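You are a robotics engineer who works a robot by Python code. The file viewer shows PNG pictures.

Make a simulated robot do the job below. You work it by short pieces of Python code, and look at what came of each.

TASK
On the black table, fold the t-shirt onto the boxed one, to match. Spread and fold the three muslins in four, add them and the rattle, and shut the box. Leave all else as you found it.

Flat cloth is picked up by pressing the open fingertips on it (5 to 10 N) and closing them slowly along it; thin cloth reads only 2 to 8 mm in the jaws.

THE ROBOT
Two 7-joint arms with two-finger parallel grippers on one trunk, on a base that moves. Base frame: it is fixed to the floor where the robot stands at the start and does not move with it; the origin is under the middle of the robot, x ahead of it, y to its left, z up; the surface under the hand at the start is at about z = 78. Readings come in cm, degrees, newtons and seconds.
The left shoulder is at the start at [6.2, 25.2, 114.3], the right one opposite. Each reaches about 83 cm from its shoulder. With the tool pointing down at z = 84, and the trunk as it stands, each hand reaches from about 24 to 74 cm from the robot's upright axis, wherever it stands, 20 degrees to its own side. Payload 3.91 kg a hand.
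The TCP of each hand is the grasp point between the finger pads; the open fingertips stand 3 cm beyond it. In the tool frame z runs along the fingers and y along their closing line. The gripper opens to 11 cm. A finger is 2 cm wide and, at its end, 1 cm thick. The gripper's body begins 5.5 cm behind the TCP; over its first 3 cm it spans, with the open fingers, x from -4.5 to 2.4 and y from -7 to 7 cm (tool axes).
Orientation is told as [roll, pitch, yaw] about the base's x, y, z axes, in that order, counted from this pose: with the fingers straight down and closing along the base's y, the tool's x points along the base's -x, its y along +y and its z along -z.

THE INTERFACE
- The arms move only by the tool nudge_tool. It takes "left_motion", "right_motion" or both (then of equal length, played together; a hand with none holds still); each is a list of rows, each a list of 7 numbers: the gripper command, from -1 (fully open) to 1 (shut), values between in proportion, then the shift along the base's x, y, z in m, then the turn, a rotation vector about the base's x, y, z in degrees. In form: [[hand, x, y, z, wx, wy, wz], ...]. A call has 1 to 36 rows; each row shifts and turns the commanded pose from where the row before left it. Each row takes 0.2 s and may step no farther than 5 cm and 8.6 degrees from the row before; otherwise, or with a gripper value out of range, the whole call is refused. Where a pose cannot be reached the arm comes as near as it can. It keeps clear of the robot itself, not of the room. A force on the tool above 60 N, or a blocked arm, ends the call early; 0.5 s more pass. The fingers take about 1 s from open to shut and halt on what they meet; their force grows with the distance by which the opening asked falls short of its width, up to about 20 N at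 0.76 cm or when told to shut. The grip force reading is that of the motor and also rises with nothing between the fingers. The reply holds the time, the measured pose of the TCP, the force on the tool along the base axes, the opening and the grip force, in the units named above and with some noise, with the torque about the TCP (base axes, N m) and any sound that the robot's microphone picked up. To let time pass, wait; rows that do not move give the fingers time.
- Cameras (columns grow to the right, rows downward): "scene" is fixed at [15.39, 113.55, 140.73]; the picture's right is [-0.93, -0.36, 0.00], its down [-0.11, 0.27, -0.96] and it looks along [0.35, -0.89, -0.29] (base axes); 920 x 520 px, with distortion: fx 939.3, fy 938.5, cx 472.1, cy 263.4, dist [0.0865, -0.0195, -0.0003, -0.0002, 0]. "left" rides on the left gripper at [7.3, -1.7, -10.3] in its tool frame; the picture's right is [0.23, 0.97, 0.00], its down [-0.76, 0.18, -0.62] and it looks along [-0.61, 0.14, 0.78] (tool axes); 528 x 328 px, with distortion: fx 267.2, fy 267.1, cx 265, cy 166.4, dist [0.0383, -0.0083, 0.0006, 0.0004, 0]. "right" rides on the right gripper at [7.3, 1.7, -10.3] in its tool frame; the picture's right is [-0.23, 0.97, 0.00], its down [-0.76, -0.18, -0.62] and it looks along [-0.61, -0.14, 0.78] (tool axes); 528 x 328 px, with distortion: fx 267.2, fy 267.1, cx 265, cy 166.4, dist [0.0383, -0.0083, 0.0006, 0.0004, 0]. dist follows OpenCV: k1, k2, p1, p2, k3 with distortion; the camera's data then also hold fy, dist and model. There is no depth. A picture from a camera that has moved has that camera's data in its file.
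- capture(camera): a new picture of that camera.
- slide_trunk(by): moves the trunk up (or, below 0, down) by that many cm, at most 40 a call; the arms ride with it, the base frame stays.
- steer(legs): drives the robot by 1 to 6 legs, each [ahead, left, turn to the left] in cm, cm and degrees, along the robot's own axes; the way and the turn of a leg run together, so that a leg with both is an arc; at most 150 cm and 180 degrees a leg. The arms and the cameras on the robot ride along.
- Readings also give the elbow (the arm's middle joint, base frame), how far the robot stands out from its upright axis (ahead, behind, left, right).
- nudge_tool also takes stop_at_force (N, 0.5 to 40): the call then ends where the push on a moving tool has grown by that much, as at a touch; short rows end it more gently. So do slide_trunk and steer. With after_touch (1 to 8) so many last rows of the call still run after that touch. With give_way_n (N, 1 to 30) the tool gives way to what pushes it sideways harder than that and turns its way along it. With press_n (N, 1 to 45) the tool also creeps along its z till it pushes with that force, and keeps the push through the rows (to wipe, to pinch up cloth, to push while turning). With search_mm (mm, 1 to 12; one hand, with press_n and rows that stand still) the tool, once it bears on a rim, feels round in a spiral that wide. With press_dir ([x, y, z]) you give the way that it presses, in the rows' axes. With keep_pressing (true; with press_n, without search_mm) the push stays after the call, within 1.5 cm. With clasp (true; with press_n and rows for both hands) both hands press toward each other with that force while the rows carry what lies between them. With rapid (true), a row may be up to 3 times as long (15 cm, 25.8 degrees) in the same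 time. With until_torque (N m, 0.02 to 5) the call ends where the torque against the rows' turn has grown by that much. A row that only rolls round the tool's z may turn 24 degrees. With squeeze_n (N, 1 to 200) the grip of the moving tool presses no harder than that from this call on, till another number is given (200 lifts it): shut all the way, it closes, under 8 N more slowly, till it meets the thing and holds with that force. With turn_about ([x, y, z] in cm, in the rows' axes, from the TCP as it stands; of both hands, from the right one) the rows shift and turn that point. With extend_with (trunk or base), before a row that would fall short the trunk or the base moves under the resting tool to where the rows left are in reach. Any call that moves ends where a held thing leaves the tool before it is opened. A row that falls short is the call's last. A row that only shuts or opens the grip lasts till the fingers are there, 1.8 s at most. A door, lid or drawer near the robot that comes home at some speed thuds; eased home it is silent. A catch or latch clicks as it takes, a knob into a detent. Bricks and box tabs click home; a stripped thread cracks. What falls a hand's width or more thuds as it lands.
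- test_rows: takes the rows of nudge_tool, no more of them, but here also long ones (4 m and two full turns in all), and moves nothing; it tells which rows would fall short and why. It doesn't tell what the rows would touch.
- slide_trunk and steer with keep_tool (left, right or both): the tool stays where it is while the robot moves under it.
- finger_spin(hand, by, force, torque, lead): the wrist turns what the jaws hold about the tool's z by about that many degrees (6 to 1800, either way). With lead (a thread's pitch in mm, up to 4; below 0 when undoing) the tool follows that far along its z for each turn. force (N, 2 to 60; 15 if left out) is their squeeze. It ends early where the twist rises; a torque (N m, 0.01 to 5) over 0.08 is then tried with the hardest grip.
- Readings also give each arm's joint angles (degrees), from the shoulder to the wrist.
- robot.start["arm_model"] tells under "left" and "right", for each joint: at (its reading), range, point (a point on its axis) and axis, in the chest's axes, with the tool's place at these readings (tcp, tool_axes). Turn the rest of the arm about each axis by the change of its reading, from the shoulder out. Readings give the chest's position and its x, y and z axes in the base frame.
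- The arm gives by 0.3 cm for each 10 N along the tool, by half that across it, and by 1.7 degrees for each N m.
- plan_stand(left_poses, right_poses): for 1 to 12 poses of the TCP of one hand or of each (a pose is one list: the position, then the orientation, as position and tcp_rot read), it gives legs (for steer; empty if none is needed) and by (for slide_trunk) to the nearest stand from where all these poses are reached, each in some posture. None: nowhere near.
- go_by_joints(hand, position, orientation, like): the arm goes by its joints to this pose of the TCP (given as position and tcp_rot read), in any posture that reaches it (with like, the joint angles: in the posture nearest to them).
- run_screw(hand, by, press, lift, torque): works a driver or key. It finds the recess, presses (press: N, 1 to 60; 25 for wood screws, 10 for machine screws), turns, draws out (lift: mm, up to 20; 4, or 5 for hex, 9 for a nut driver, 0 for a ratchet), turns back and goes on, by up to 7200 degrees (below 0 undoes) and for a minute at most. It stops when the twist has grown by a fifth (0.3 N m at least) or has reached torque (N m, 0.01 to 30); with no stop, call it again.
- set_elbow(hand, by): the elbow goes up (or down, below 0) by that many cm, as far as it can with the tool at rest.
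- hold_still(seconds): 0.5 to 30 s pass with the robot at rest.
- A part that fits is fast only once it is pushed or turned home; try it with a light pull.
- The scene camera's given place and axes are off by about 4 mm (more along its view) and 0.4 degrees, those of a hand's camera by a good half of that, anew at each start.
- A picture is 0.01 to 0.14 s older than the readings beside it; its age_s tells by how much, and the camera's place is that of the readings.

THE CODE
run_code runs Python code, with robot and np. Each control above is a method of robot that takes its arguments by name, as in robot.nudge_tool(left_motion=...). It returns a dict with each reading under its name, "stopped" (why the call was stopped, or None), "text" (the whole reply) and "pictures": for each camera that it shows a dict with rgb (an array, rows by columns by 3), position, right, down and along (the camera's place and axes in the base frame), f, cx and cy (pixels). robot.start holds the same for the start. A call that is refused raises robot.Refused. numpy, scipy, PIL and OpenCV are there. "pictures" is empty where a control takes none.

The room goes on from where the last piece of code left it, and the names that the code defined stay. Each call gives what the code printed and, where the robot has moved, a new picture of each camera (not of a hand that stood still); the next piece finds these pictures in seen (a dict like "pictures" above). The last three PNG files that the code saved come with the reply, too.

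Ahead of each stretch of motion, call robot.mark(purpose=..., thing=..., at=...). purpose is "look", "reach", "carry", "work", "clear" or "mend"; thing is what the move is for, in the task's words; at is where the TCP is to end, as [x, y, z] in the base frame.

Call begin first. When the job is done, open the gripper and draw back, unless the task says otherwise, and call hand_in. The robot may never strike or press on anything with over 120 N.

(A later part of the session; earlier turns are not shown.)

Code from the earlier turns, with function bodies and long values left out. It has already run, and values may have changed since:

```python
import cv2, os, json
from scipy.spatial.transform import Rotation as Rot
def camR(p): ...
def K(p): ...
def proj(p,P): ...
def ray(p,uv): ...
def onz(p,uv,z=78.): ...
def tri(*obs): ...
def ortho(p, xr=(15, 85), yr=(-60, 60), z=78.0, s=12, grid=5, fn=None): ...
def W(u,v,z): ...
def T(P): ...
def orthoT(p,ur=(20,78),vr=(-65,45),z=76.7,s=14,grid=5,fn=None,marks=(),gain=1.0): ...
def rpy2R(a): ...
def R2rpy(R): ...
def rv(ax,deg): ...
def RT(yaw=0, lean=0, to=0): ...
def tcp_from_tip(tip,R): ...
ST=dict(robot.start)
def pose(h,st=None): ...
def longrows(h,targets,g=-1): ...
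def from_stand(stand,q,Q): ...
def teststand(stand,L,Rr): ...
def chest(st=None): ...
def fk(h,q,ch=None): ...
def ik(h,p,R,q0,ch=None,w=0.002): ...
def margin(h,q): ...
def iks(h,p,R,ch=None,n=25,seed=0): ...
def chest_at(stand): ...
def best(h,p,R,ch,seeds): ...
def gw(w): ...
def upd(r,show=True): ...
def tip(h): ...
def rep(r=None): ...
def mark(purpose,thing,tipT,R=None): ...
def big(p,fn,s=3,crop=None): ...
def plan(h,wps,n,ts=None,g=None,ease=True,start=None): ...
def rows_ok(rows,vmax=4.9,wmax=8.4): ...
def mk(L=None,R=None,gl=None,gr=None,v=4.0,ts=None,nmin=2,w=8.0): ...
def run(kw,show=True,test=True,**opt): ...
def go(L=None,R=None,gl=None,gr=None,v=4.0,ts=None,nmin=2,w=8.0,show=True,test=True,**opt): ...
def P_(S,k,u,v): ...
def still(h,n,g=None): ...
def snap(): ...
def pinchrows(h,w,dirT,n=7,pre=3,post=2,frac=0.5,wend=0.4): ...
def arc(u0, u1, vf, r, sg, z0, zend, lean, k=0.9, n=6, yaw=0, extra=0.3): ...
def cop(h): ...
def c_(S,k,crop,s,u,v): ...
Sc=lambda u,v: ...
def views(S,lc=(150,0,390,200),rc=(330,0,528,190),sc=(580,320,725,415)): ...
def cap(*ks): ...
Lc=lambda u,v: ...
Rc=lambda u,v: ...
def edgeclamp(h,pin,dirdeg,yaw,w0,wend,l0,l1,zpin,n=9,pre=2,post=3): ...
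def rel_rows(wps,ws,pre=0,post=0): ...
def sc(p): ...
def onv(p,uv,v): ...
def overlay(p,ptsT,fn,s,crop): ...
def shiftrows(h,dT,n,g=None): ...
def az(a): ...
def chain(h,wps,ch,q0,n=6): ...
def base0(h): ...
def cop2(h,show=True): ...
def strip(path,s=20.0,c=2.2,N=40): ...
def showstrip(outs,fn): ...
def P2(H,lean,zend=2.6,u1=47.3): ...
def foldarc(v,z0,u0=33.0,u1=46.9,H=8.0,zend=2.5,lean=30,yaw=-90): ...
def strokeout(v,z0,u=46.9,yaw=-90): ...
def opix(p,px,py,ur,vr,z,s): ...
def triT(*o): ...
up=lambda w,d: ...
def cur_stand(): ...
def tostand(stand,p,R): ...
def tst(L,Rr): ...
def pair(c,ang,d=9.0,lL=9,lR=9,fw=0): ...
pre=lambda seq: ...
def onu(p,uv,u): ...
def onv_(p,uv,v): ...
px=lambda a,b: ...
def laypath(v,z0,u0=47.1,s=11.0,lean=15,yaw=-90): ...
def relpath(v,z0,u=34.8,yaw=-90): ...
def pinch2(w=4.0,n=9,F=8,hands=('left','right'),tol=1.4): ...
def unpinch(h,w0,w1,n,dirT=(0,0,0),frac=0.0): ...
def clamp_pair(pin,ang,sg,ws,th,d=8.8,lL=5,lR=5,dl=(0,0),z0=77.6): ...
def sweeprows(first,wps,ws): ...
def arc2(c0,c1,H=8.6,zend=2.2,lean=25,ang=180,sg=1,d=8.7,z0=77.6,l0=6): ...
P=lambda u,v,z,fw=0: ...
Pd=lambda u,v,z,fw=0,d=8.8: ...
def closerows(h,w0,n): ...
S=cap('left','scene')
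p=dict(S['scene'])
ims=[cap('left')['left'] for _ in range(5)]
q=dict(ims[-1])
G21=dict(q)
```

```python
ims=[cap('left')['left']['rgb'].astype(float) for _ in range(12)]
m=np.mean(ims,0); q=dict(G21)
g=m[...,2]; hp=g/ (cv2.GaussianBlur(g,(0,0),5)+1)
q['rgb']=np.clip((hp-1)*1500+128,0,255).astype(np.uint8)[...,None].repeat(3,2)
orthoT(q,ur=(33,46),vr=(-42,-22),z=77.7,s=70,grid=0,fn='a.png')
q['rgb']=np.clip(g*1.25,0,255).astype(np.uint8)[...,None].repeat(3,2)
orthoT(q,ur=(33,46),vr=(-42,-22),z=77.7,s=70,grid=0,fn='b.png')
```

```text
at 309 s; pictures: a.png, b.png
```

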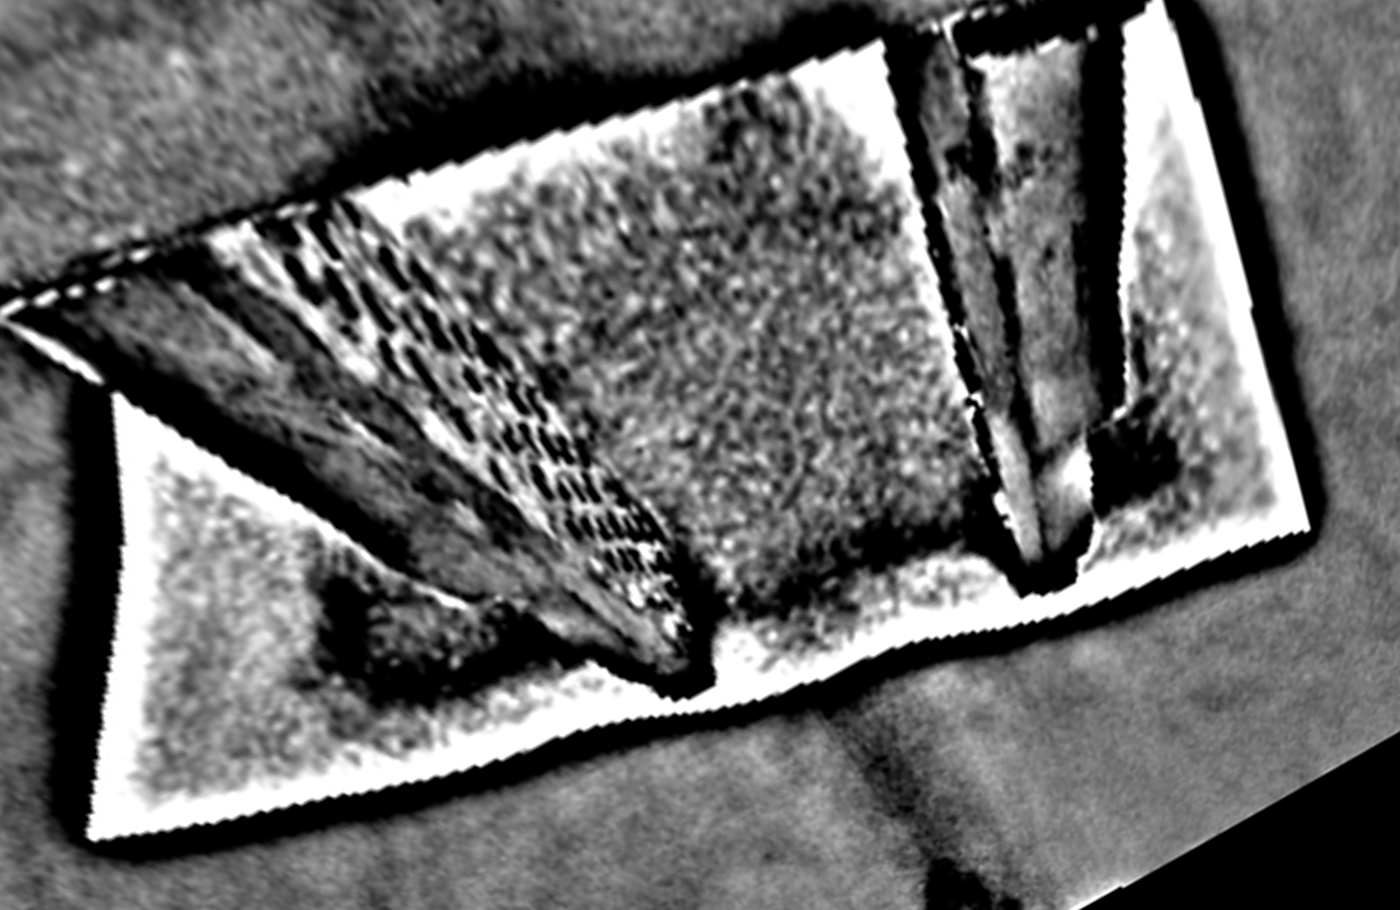

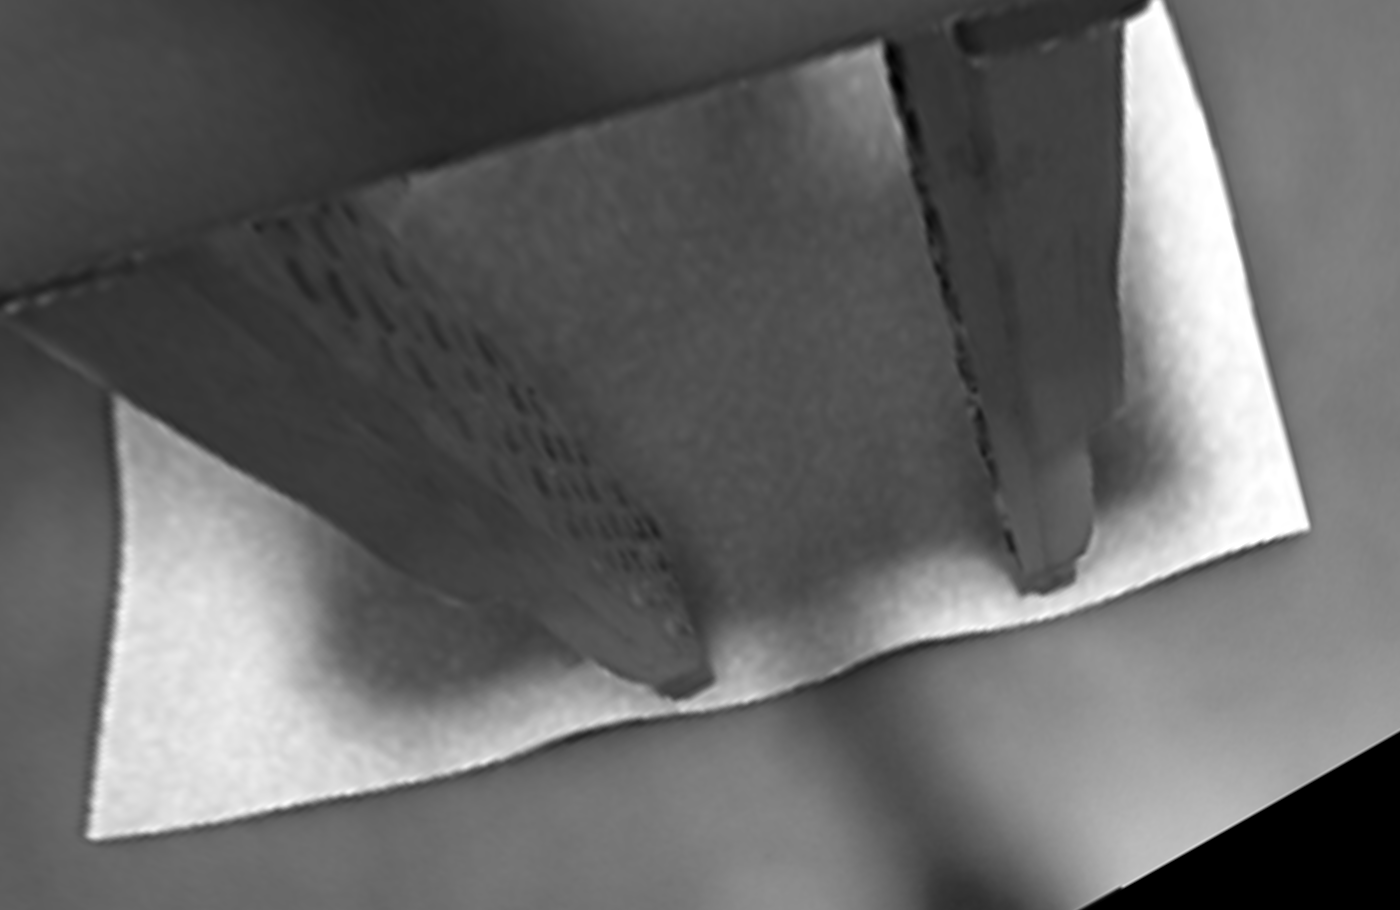

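```python
Rg=RT(16,0.8,-74)
go(L=[((37.85,-34.45,78.4),Rg)],v=2,nmin=2,show=False); base0('left')
run({'left_motion':still('left',4)},show=False,test=False,press_n=8,keep_pressing=True)
c=cop2('left')
if abs(c)<1.4:
    run({'left_motion':pinchrows('left',4.2,az(0),n=9,pre=0,frac=0.0)},test=False,press_n=8)
S=cap('left','scene'); big(S['left'],'a.png',s=3); big(S['scene'],'c.png',s=5,crop=(470,300,720,440))
```

```text
left CoP along tool y (az 106) 1.57 tool x -0.28 F [-0.6  2.4 12.1] tip [ 37.9  -34.5   77.73]
at 311 s; pictures: scene, left, a.png, c.png
```

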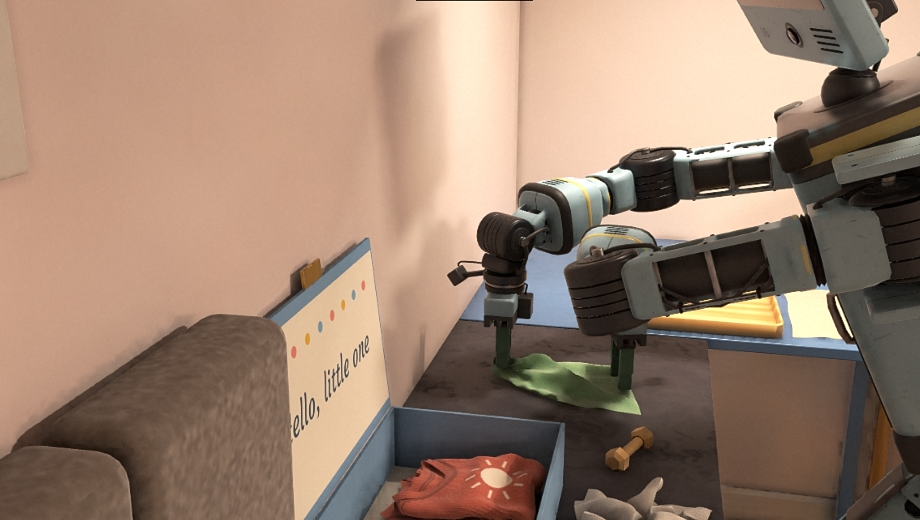

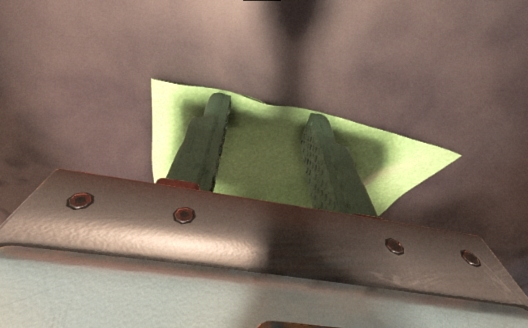

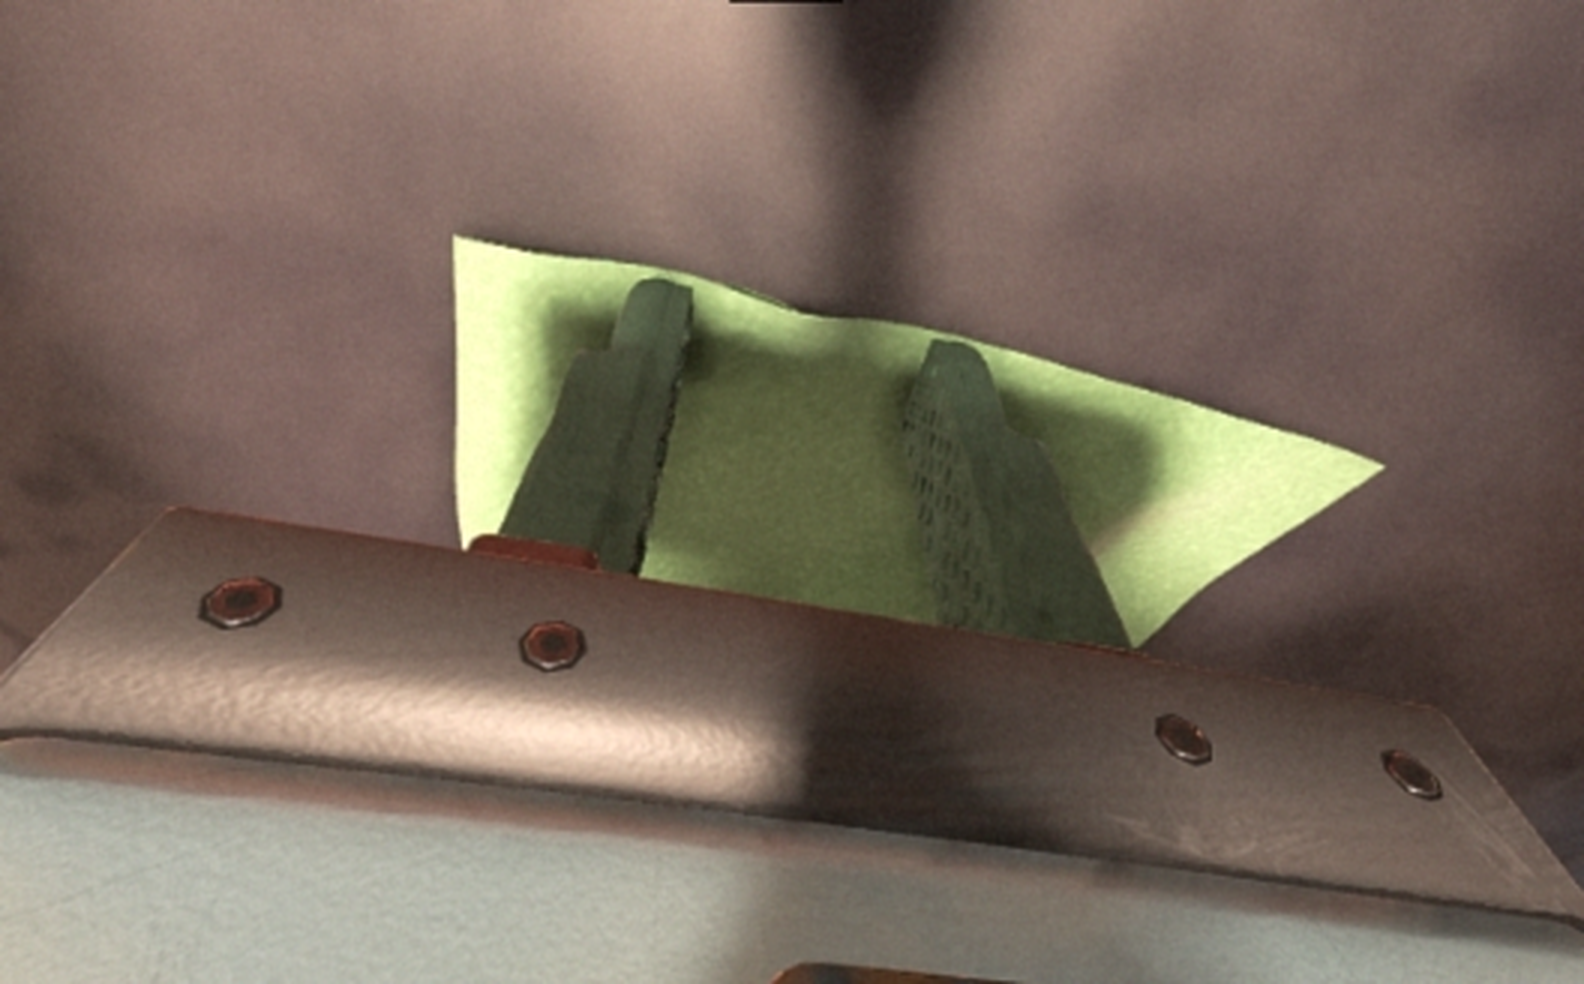

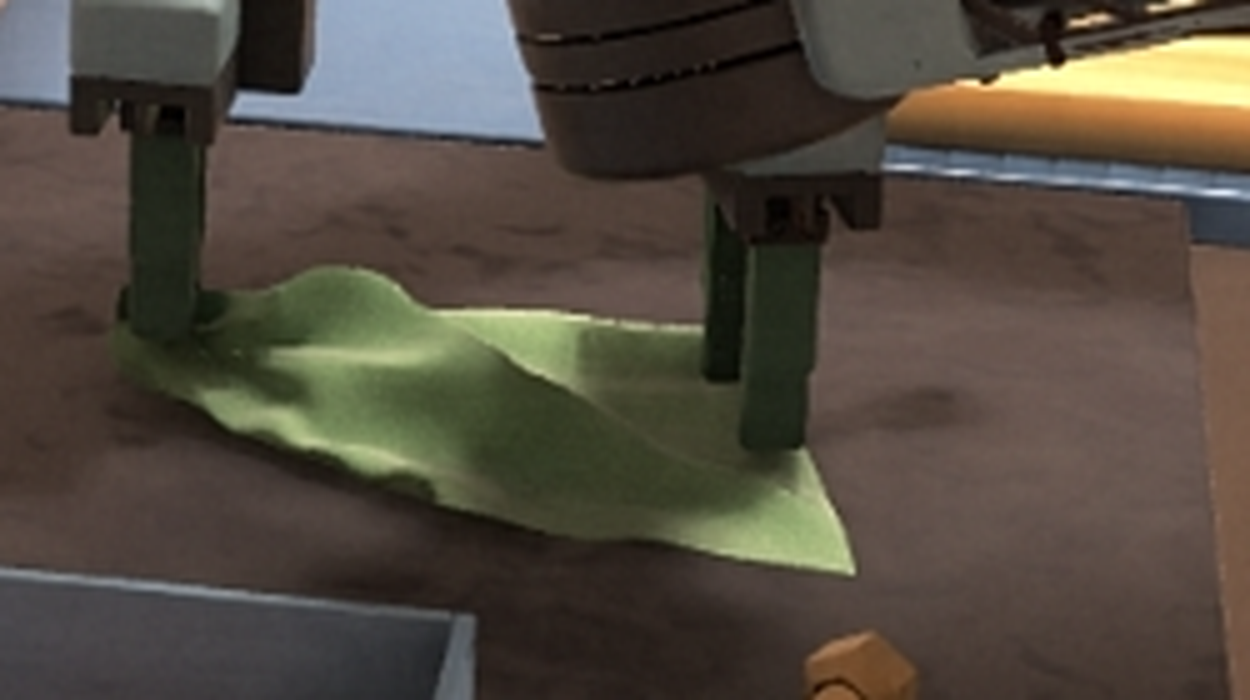

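```python
rows=pinchrows('left',4.2,az(0),n=9,pre=1,frac=0.0)
rows[0][4:]=[float(x) for x in np.degrees(Rot.from_matrix(RT(16,0.45,-74)@Rg.T).as_rotvec())]
run({'left_motion':rows},test=False,press_n=8)
S=cap('left','scene'); big(S['left'],'a.png',s=3); big(S['scene'],'c.png',s=5,crop=(470,300,720,440))
```

```text
> left joints allow a turn about the tool's z of: [290.0, -80.0]
 t=315.2 left: tip [ 37.9  -34.61  77.76] rot [-0.9, 0.1, 25.7] F [-0.3, -0.4, 6.6] open 0.27 gf 20.2 q [97, 3, -95, 93, 70, -84, 114] el [ 39.  -4. 103.]
 t=315.2 right: tip [ 56.93 -32.    80.53] rot [-0.3, 0.2, -170.4] F [-0.4, 0.2, -0.4] open 0.22 gf 20.0 q [106, 6, -95, 62, -96, 80, 51] el [ 35. -53. 108.]
at 315 s; pictures: scene, left, a.png, c.png
```

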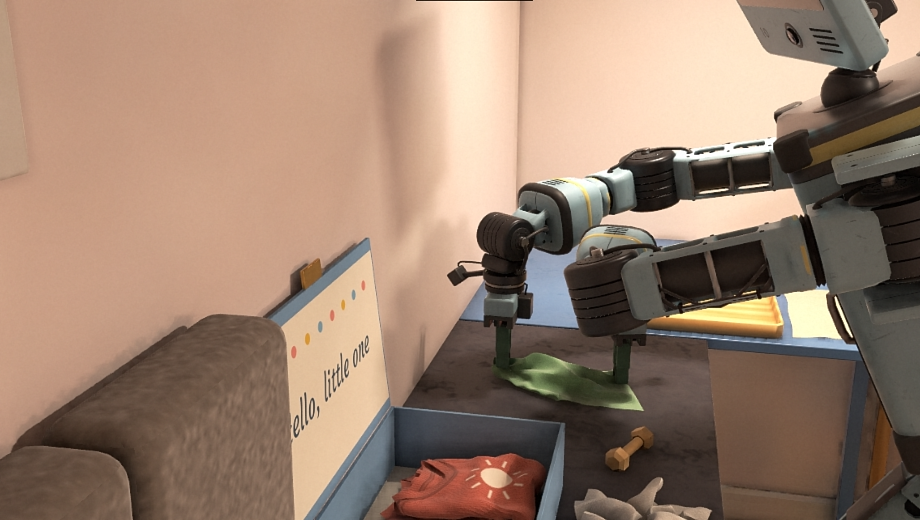

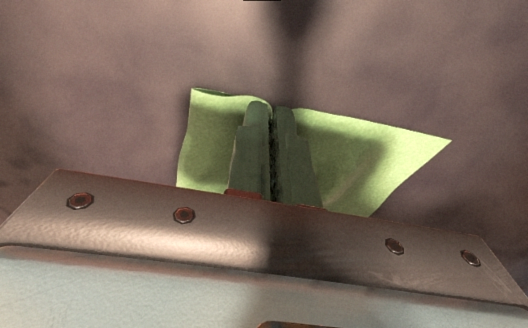

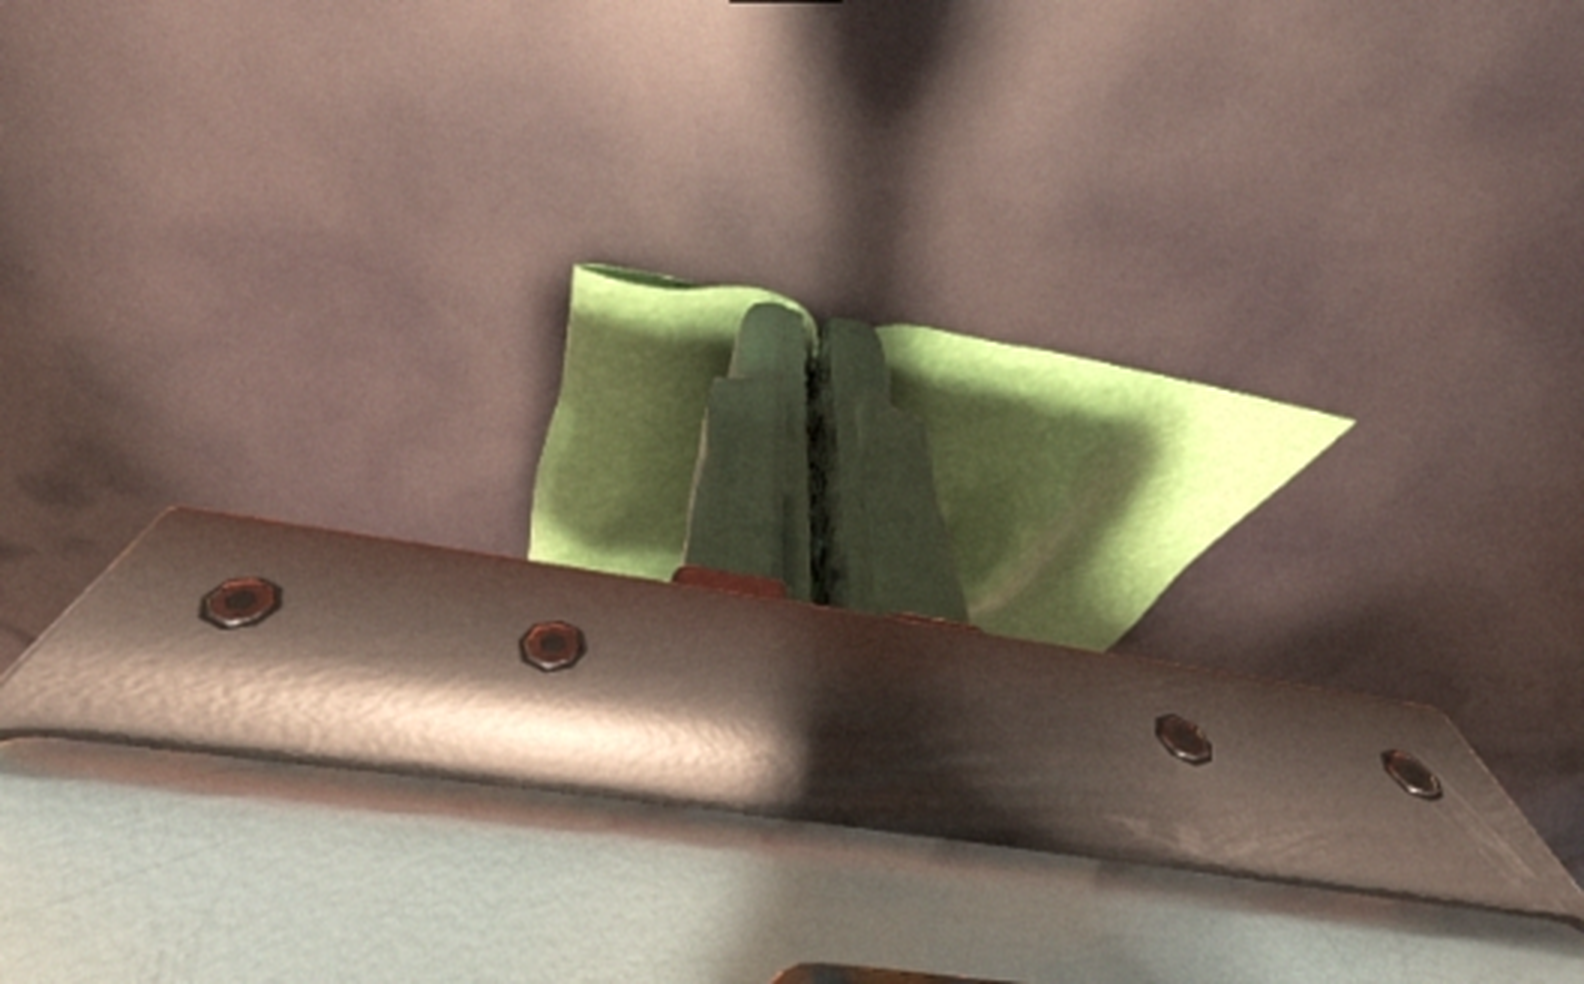

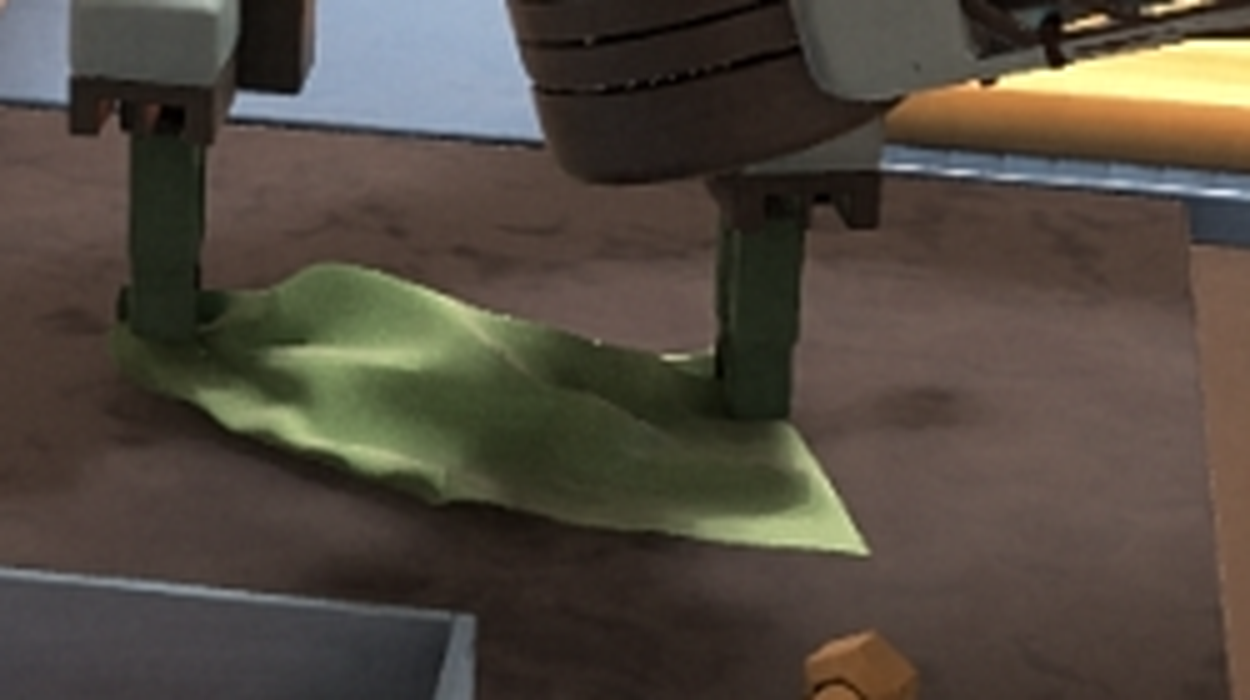

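```python
mark('work','green muslin',(34,-24.5,91.5),RT(0))
go(L=[((37.3,-34,81),RT(13)),((35,-30,88),RT(5)),((34,-24.5,91.5),RT(0))],R=[((56.8,-32,82.5),RT(-178)),((56,-29.5,88.6),RT(-179)),((55.6,-24.5,92.1),RT(-180))],ts=[0.25,0.65,1],v=2.6)
S=cap(); big(S['left'],'a.png',s=5,crop=(170,0,370,160)); big(S['right'],'b.png',s=5,crop=(170,0,370,160)); big(S['scene'],'c.png',s=6,crop=(470,280,690,430))
```

```text
> left joints allow a turn about the tool's z of: [280.0, -60.0]
  > right joints allow a turn about the tool's z of: [110.0, -220.0]
 t=318.1 left: tip [ 33.94 -24.37  91.15] rot [0.1, -0.1, 10.4] F [-0.3, 0.0, 0.0] open 0.27 gf 19.7 q [108, 19, -84, 122, 84, -97, 109] el [ 41.   5. 110.]
 t=318.1 right: tip [ 55.69 -24.5   92.12] rot [-0.1, -0.3, -169.5] F [-0.2, 0.0, -0.3] open 0.22 gf 19.7 q [115, -3, -90, 60, -90, 90, 56] el [ 36. -48. 114.]
at 318 s; pictures: scene, right, left, a.png, b.png, c.png
```

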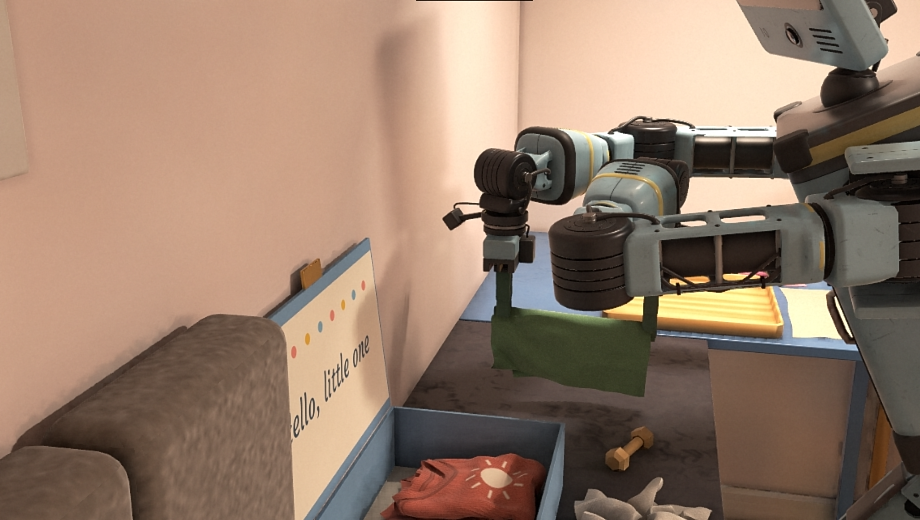

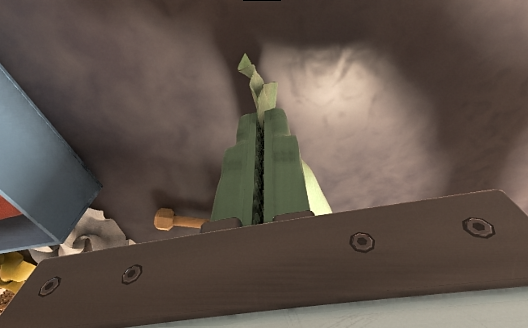

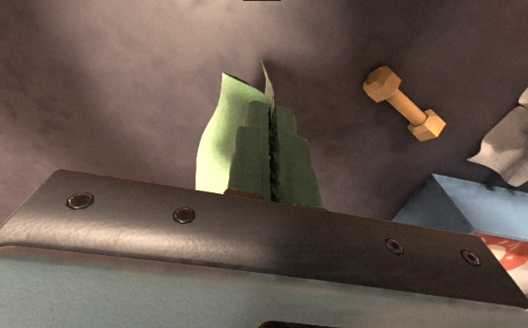

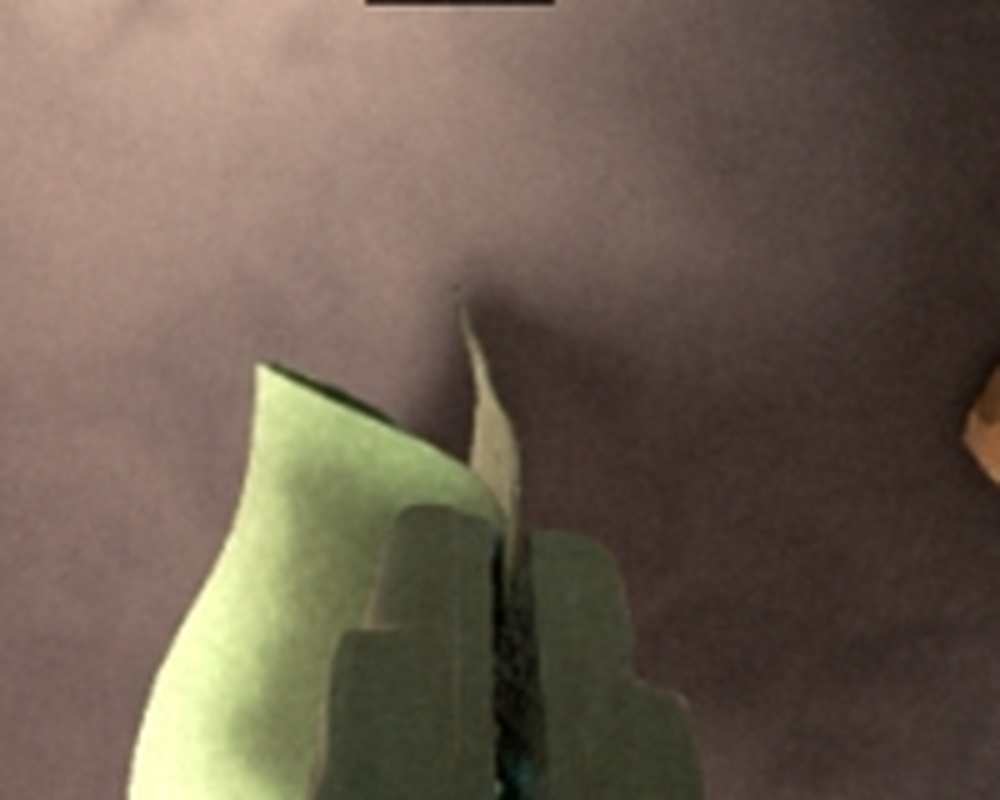

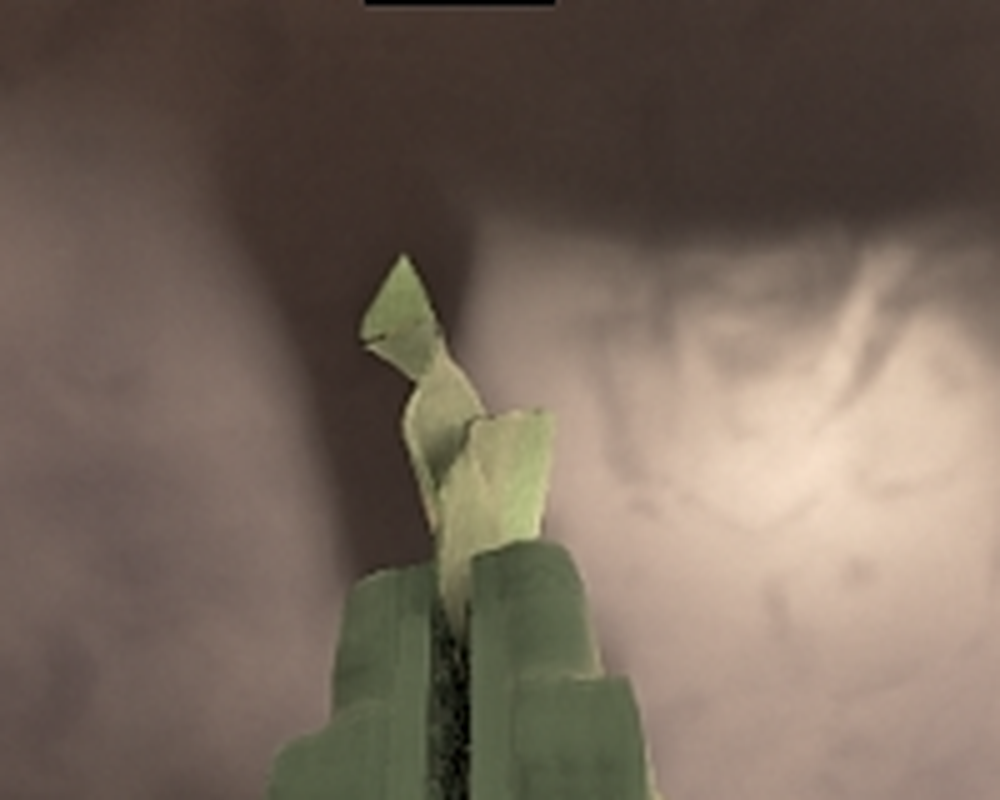

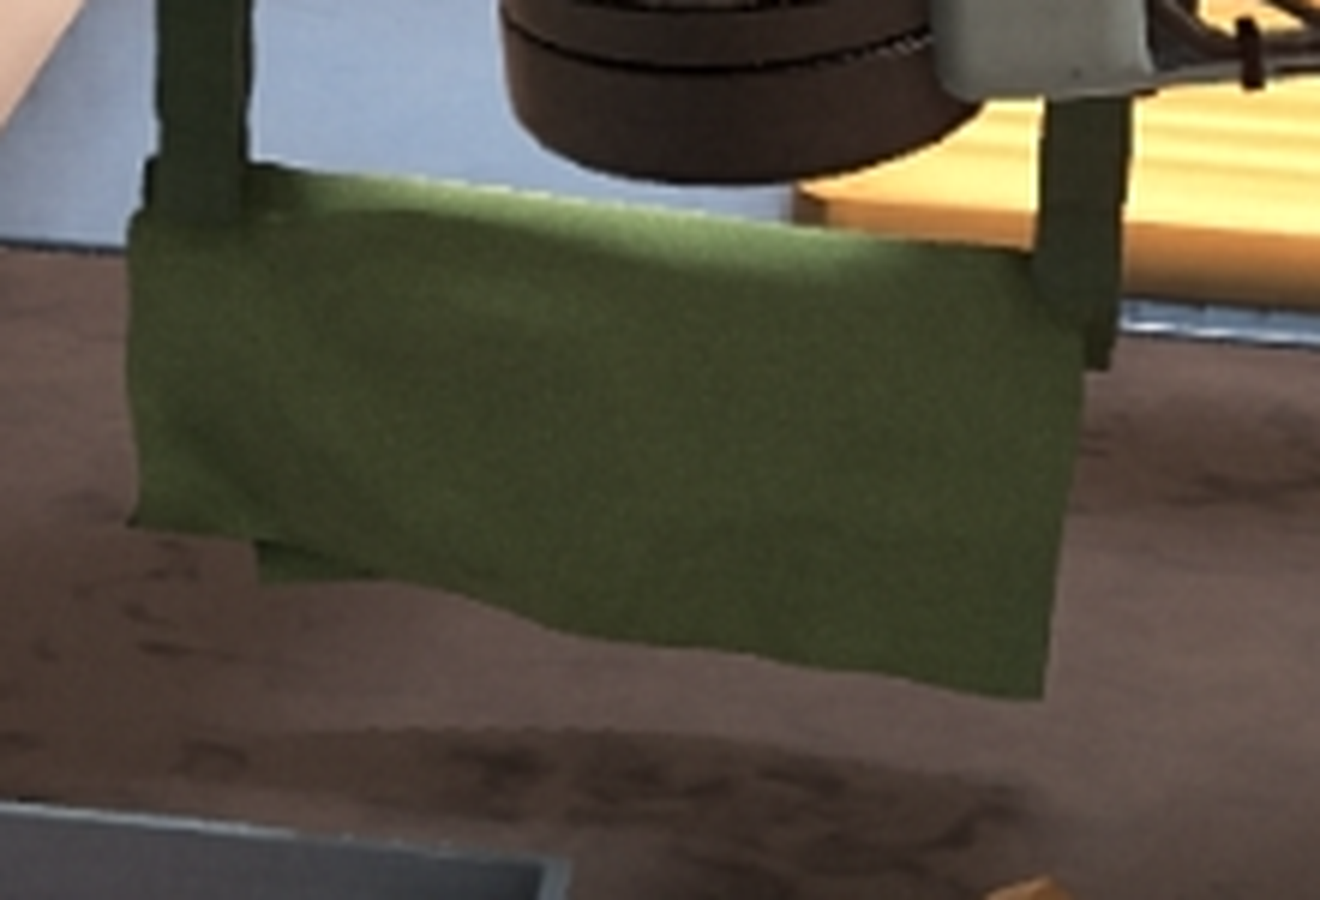

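```python
def lay_v(u,v0,z0,yaw,s=10.2,sg=-1,lean=10):
    to=-90*sg
    return [((u,v0+sg*1.5,z0+s+0.3),RT(yaw,1,to)),((u,v0+sg*6.2,z0+5.3),RT(yaw,lean*.6,to)),((u,v0+sg*(s-0.2),z0+2.0),RT(yaw,lean,to)),((u,v0+sg*(s+1.6),z0+0.9),RT(yaw,lean,to))]
mark('mend','green muslin',(34,-36.2,78.5),RT(0))
go(L=lay_v(34,-24.4,77.6,0),R=lay_v(55.6,-24.5,78.2,-180),v=2.0,show=False)
def rel_v(u,v,z0,yaw,v2): return [((u,v-0.6,z0+1.1),RT(yaw,8,90)),((u,v-0.3,z0+4.5),RT(yaw,4,90)),((u,v2,z0+6),RT(yaw))]
g=[(0,0),(0.28,3),(0.5,3),(0.7,4),(1,4)]
go(L=rel_v(34,-36.2,77.6,0,-28.5),R=rel_v(55.6,-36.3,78.2,-180,-29.5),ts=[0.3,0.55,1],gl=g,gr=g,v=3,nmin=11)
S=cap(); G22=S
orthoT(S['left'],ur=(29,49),vr=(-42,-18),z=77.8,s=42,grid=1,fn='a.png')
orthoT(S['right'],ur=(42,62),vr=(-42,-18),z=78.4,s=42,grid=1,fn='b.png')
big(S['scene'],'c.png',s=6,crop=(480,310,700,440))
```

```text
> left joints allow a turn about the tool's z of: [280.0, -70.0]
  > right joints allow a turn about the tool's z of: [120.0, -220.0]
 t=324.2 left: tip [ 34.   -28.49  83.62] rot [0.1, -0.3, 9.9] F [-0.4, -0.3, -0.2] open 3.98 gf 0.1 q [102, 12, -93, 114, 75, -90, 108] el [ 40.   2. 106.]
 t=324.2 right: tip [ 55.55 -29.56  84.21] rot [-0.3, 0.1, -170.1] F [-0.2, -0.1, -0.5] open 4.01 gf 0.1 q [109, 6, -94, 66, -94, 83, 55] el [ 36. -53. 110.]
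at 324 s; pictures: scene, right, left, a.png, b.png, c.png
```

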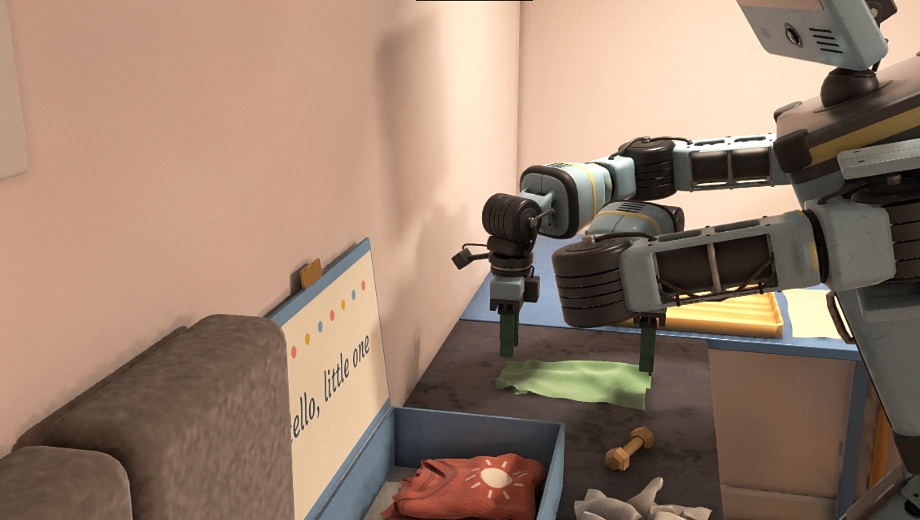

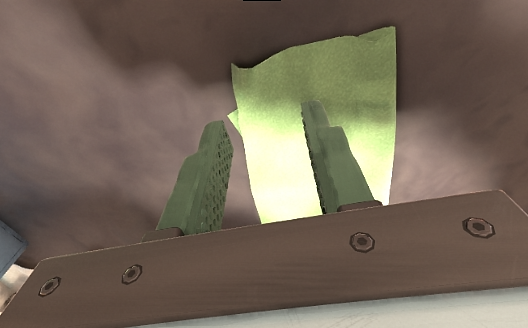

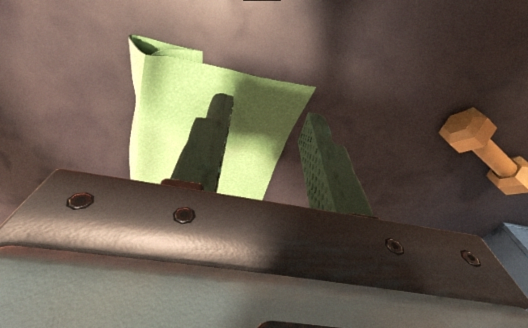

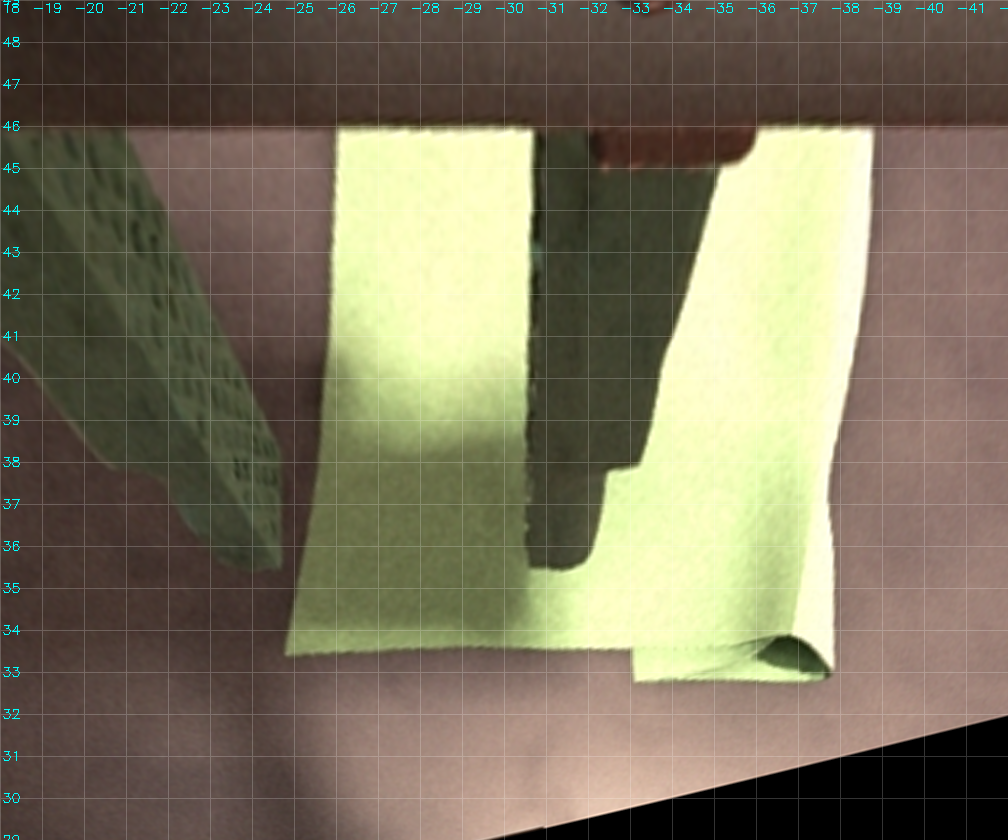

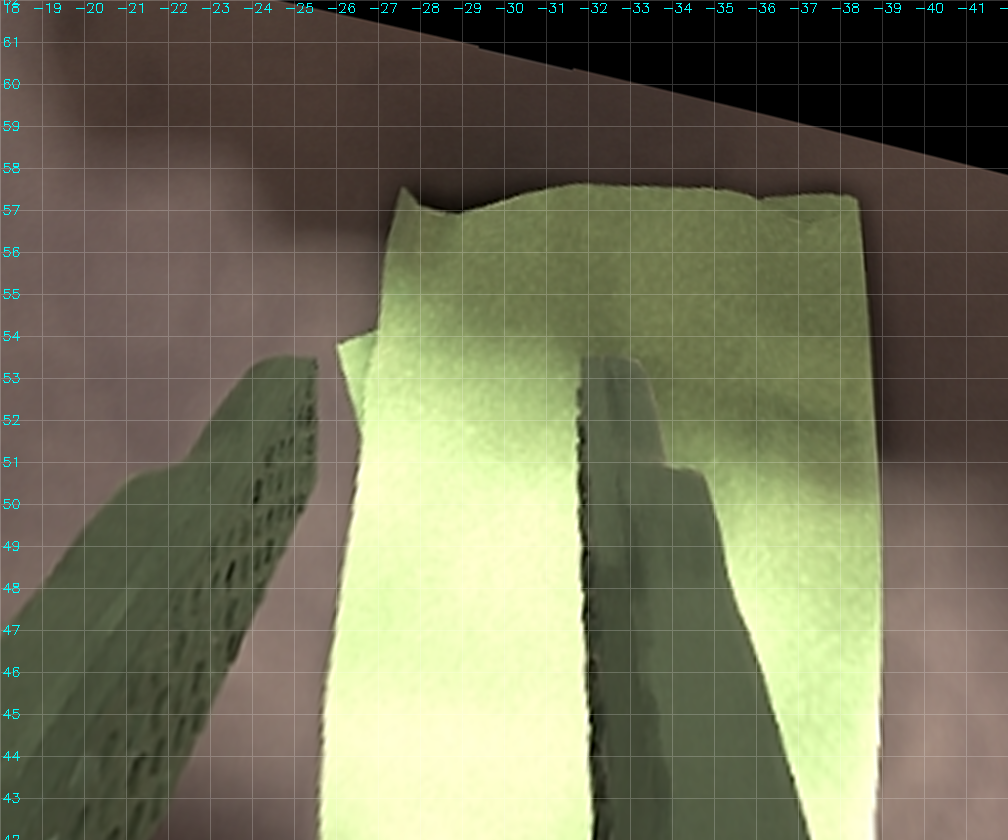

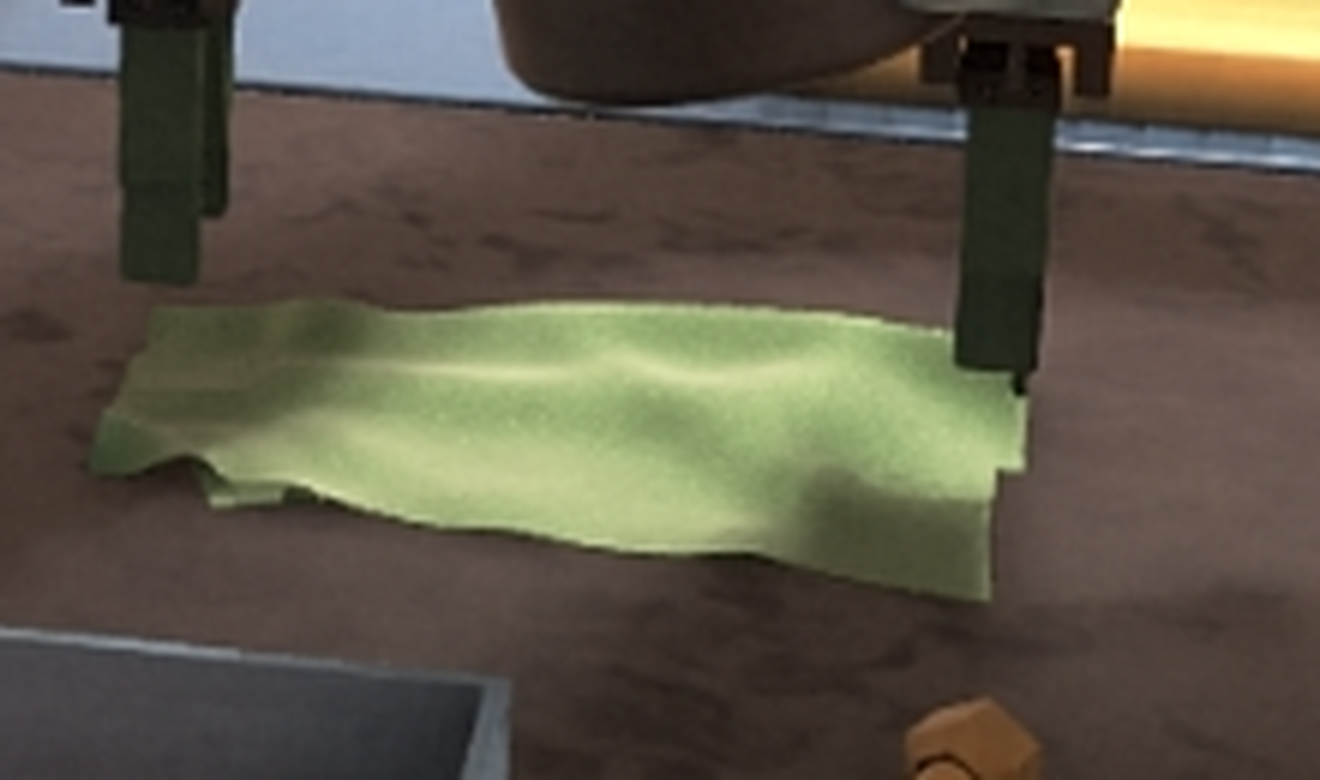

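```python
def pinch2(w=4.0,F=8,hands=('left','right'),tol=1.7):
    for h in hands: base0(h)
    run({h+'_motion':still(h,5) for h in hands},show=False,test=False,press_n=F,keep_pressing=True)
    cs=[cop2(h) for h in hands]
    if max(abs(c) for c in cs)<tol:
        run({h+'_motion':unpinch(h,w,1.3,6)+[[1.,0,0,0,0,0,0] for _ in range(2)] for h in hands},test=False,press_n=F,show=False)
        print([(ST[h+'_opening'],ST[h+'_gripper_force'],ST['time']) for h in hands])
        if min(ST[h+'_gripper_force'] for h in hands)<12:
            run({h+'_motion':[[1.,0,0,0,0,0,0] for _ in range(2)] for h in hands},test=False,show=False)
        rep(); return True
mark('reach','green muslin',(34.7,-27.75,77.7),RT(0))
go(L=[((34.7,-27.75,78.4),RT(0))],R=[((56.3,-30.2,79.1),RT(-180))],v=2,nmin=4,show=False)
pinch2()
S=cap(); big(S['left'],'a.png',s=4,crop=(130,20,430,220)); big(S['right'],'b.png',s=4,crop=(130,20,430,220))
```

```text
left CoP along tool y (az 90) -0.61 tool x -0.42 F [ 0.5  2.5 10.9] tip [ 34.65 -27.71  77.74]
right CoP along tool y (az -90) 0.46 tool x -1.02 F [-0.2 -1.  10.9] tip [ 56.3  -30.25  78.36]
[(0.53, 2.6, 334.3), (0.49, 3.6, 334.3)]
 t=334.8 left: tip [ 34.61 -27.8   77.72] rot [-0.1, -0.1, 9.8] F [0.4, -0.8, 5.7] open 0.53 gf 2.5 q [96, 14, -97, 110, 68, -86, 104] el [ 39.   3. 103.]
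 t=334.8 right: tip [ 56.31 -30.15  78.36] rot [0.0, 0.2, -170.2] F [-1.2, -0.8, 9.9] open 0.51 gf 3.7 q [104, 3, -96, 59, -97, 78, 52] el [ 35. -52. 107.]
at 335 s; pictures: scene, right, left, a.png, b.png
```

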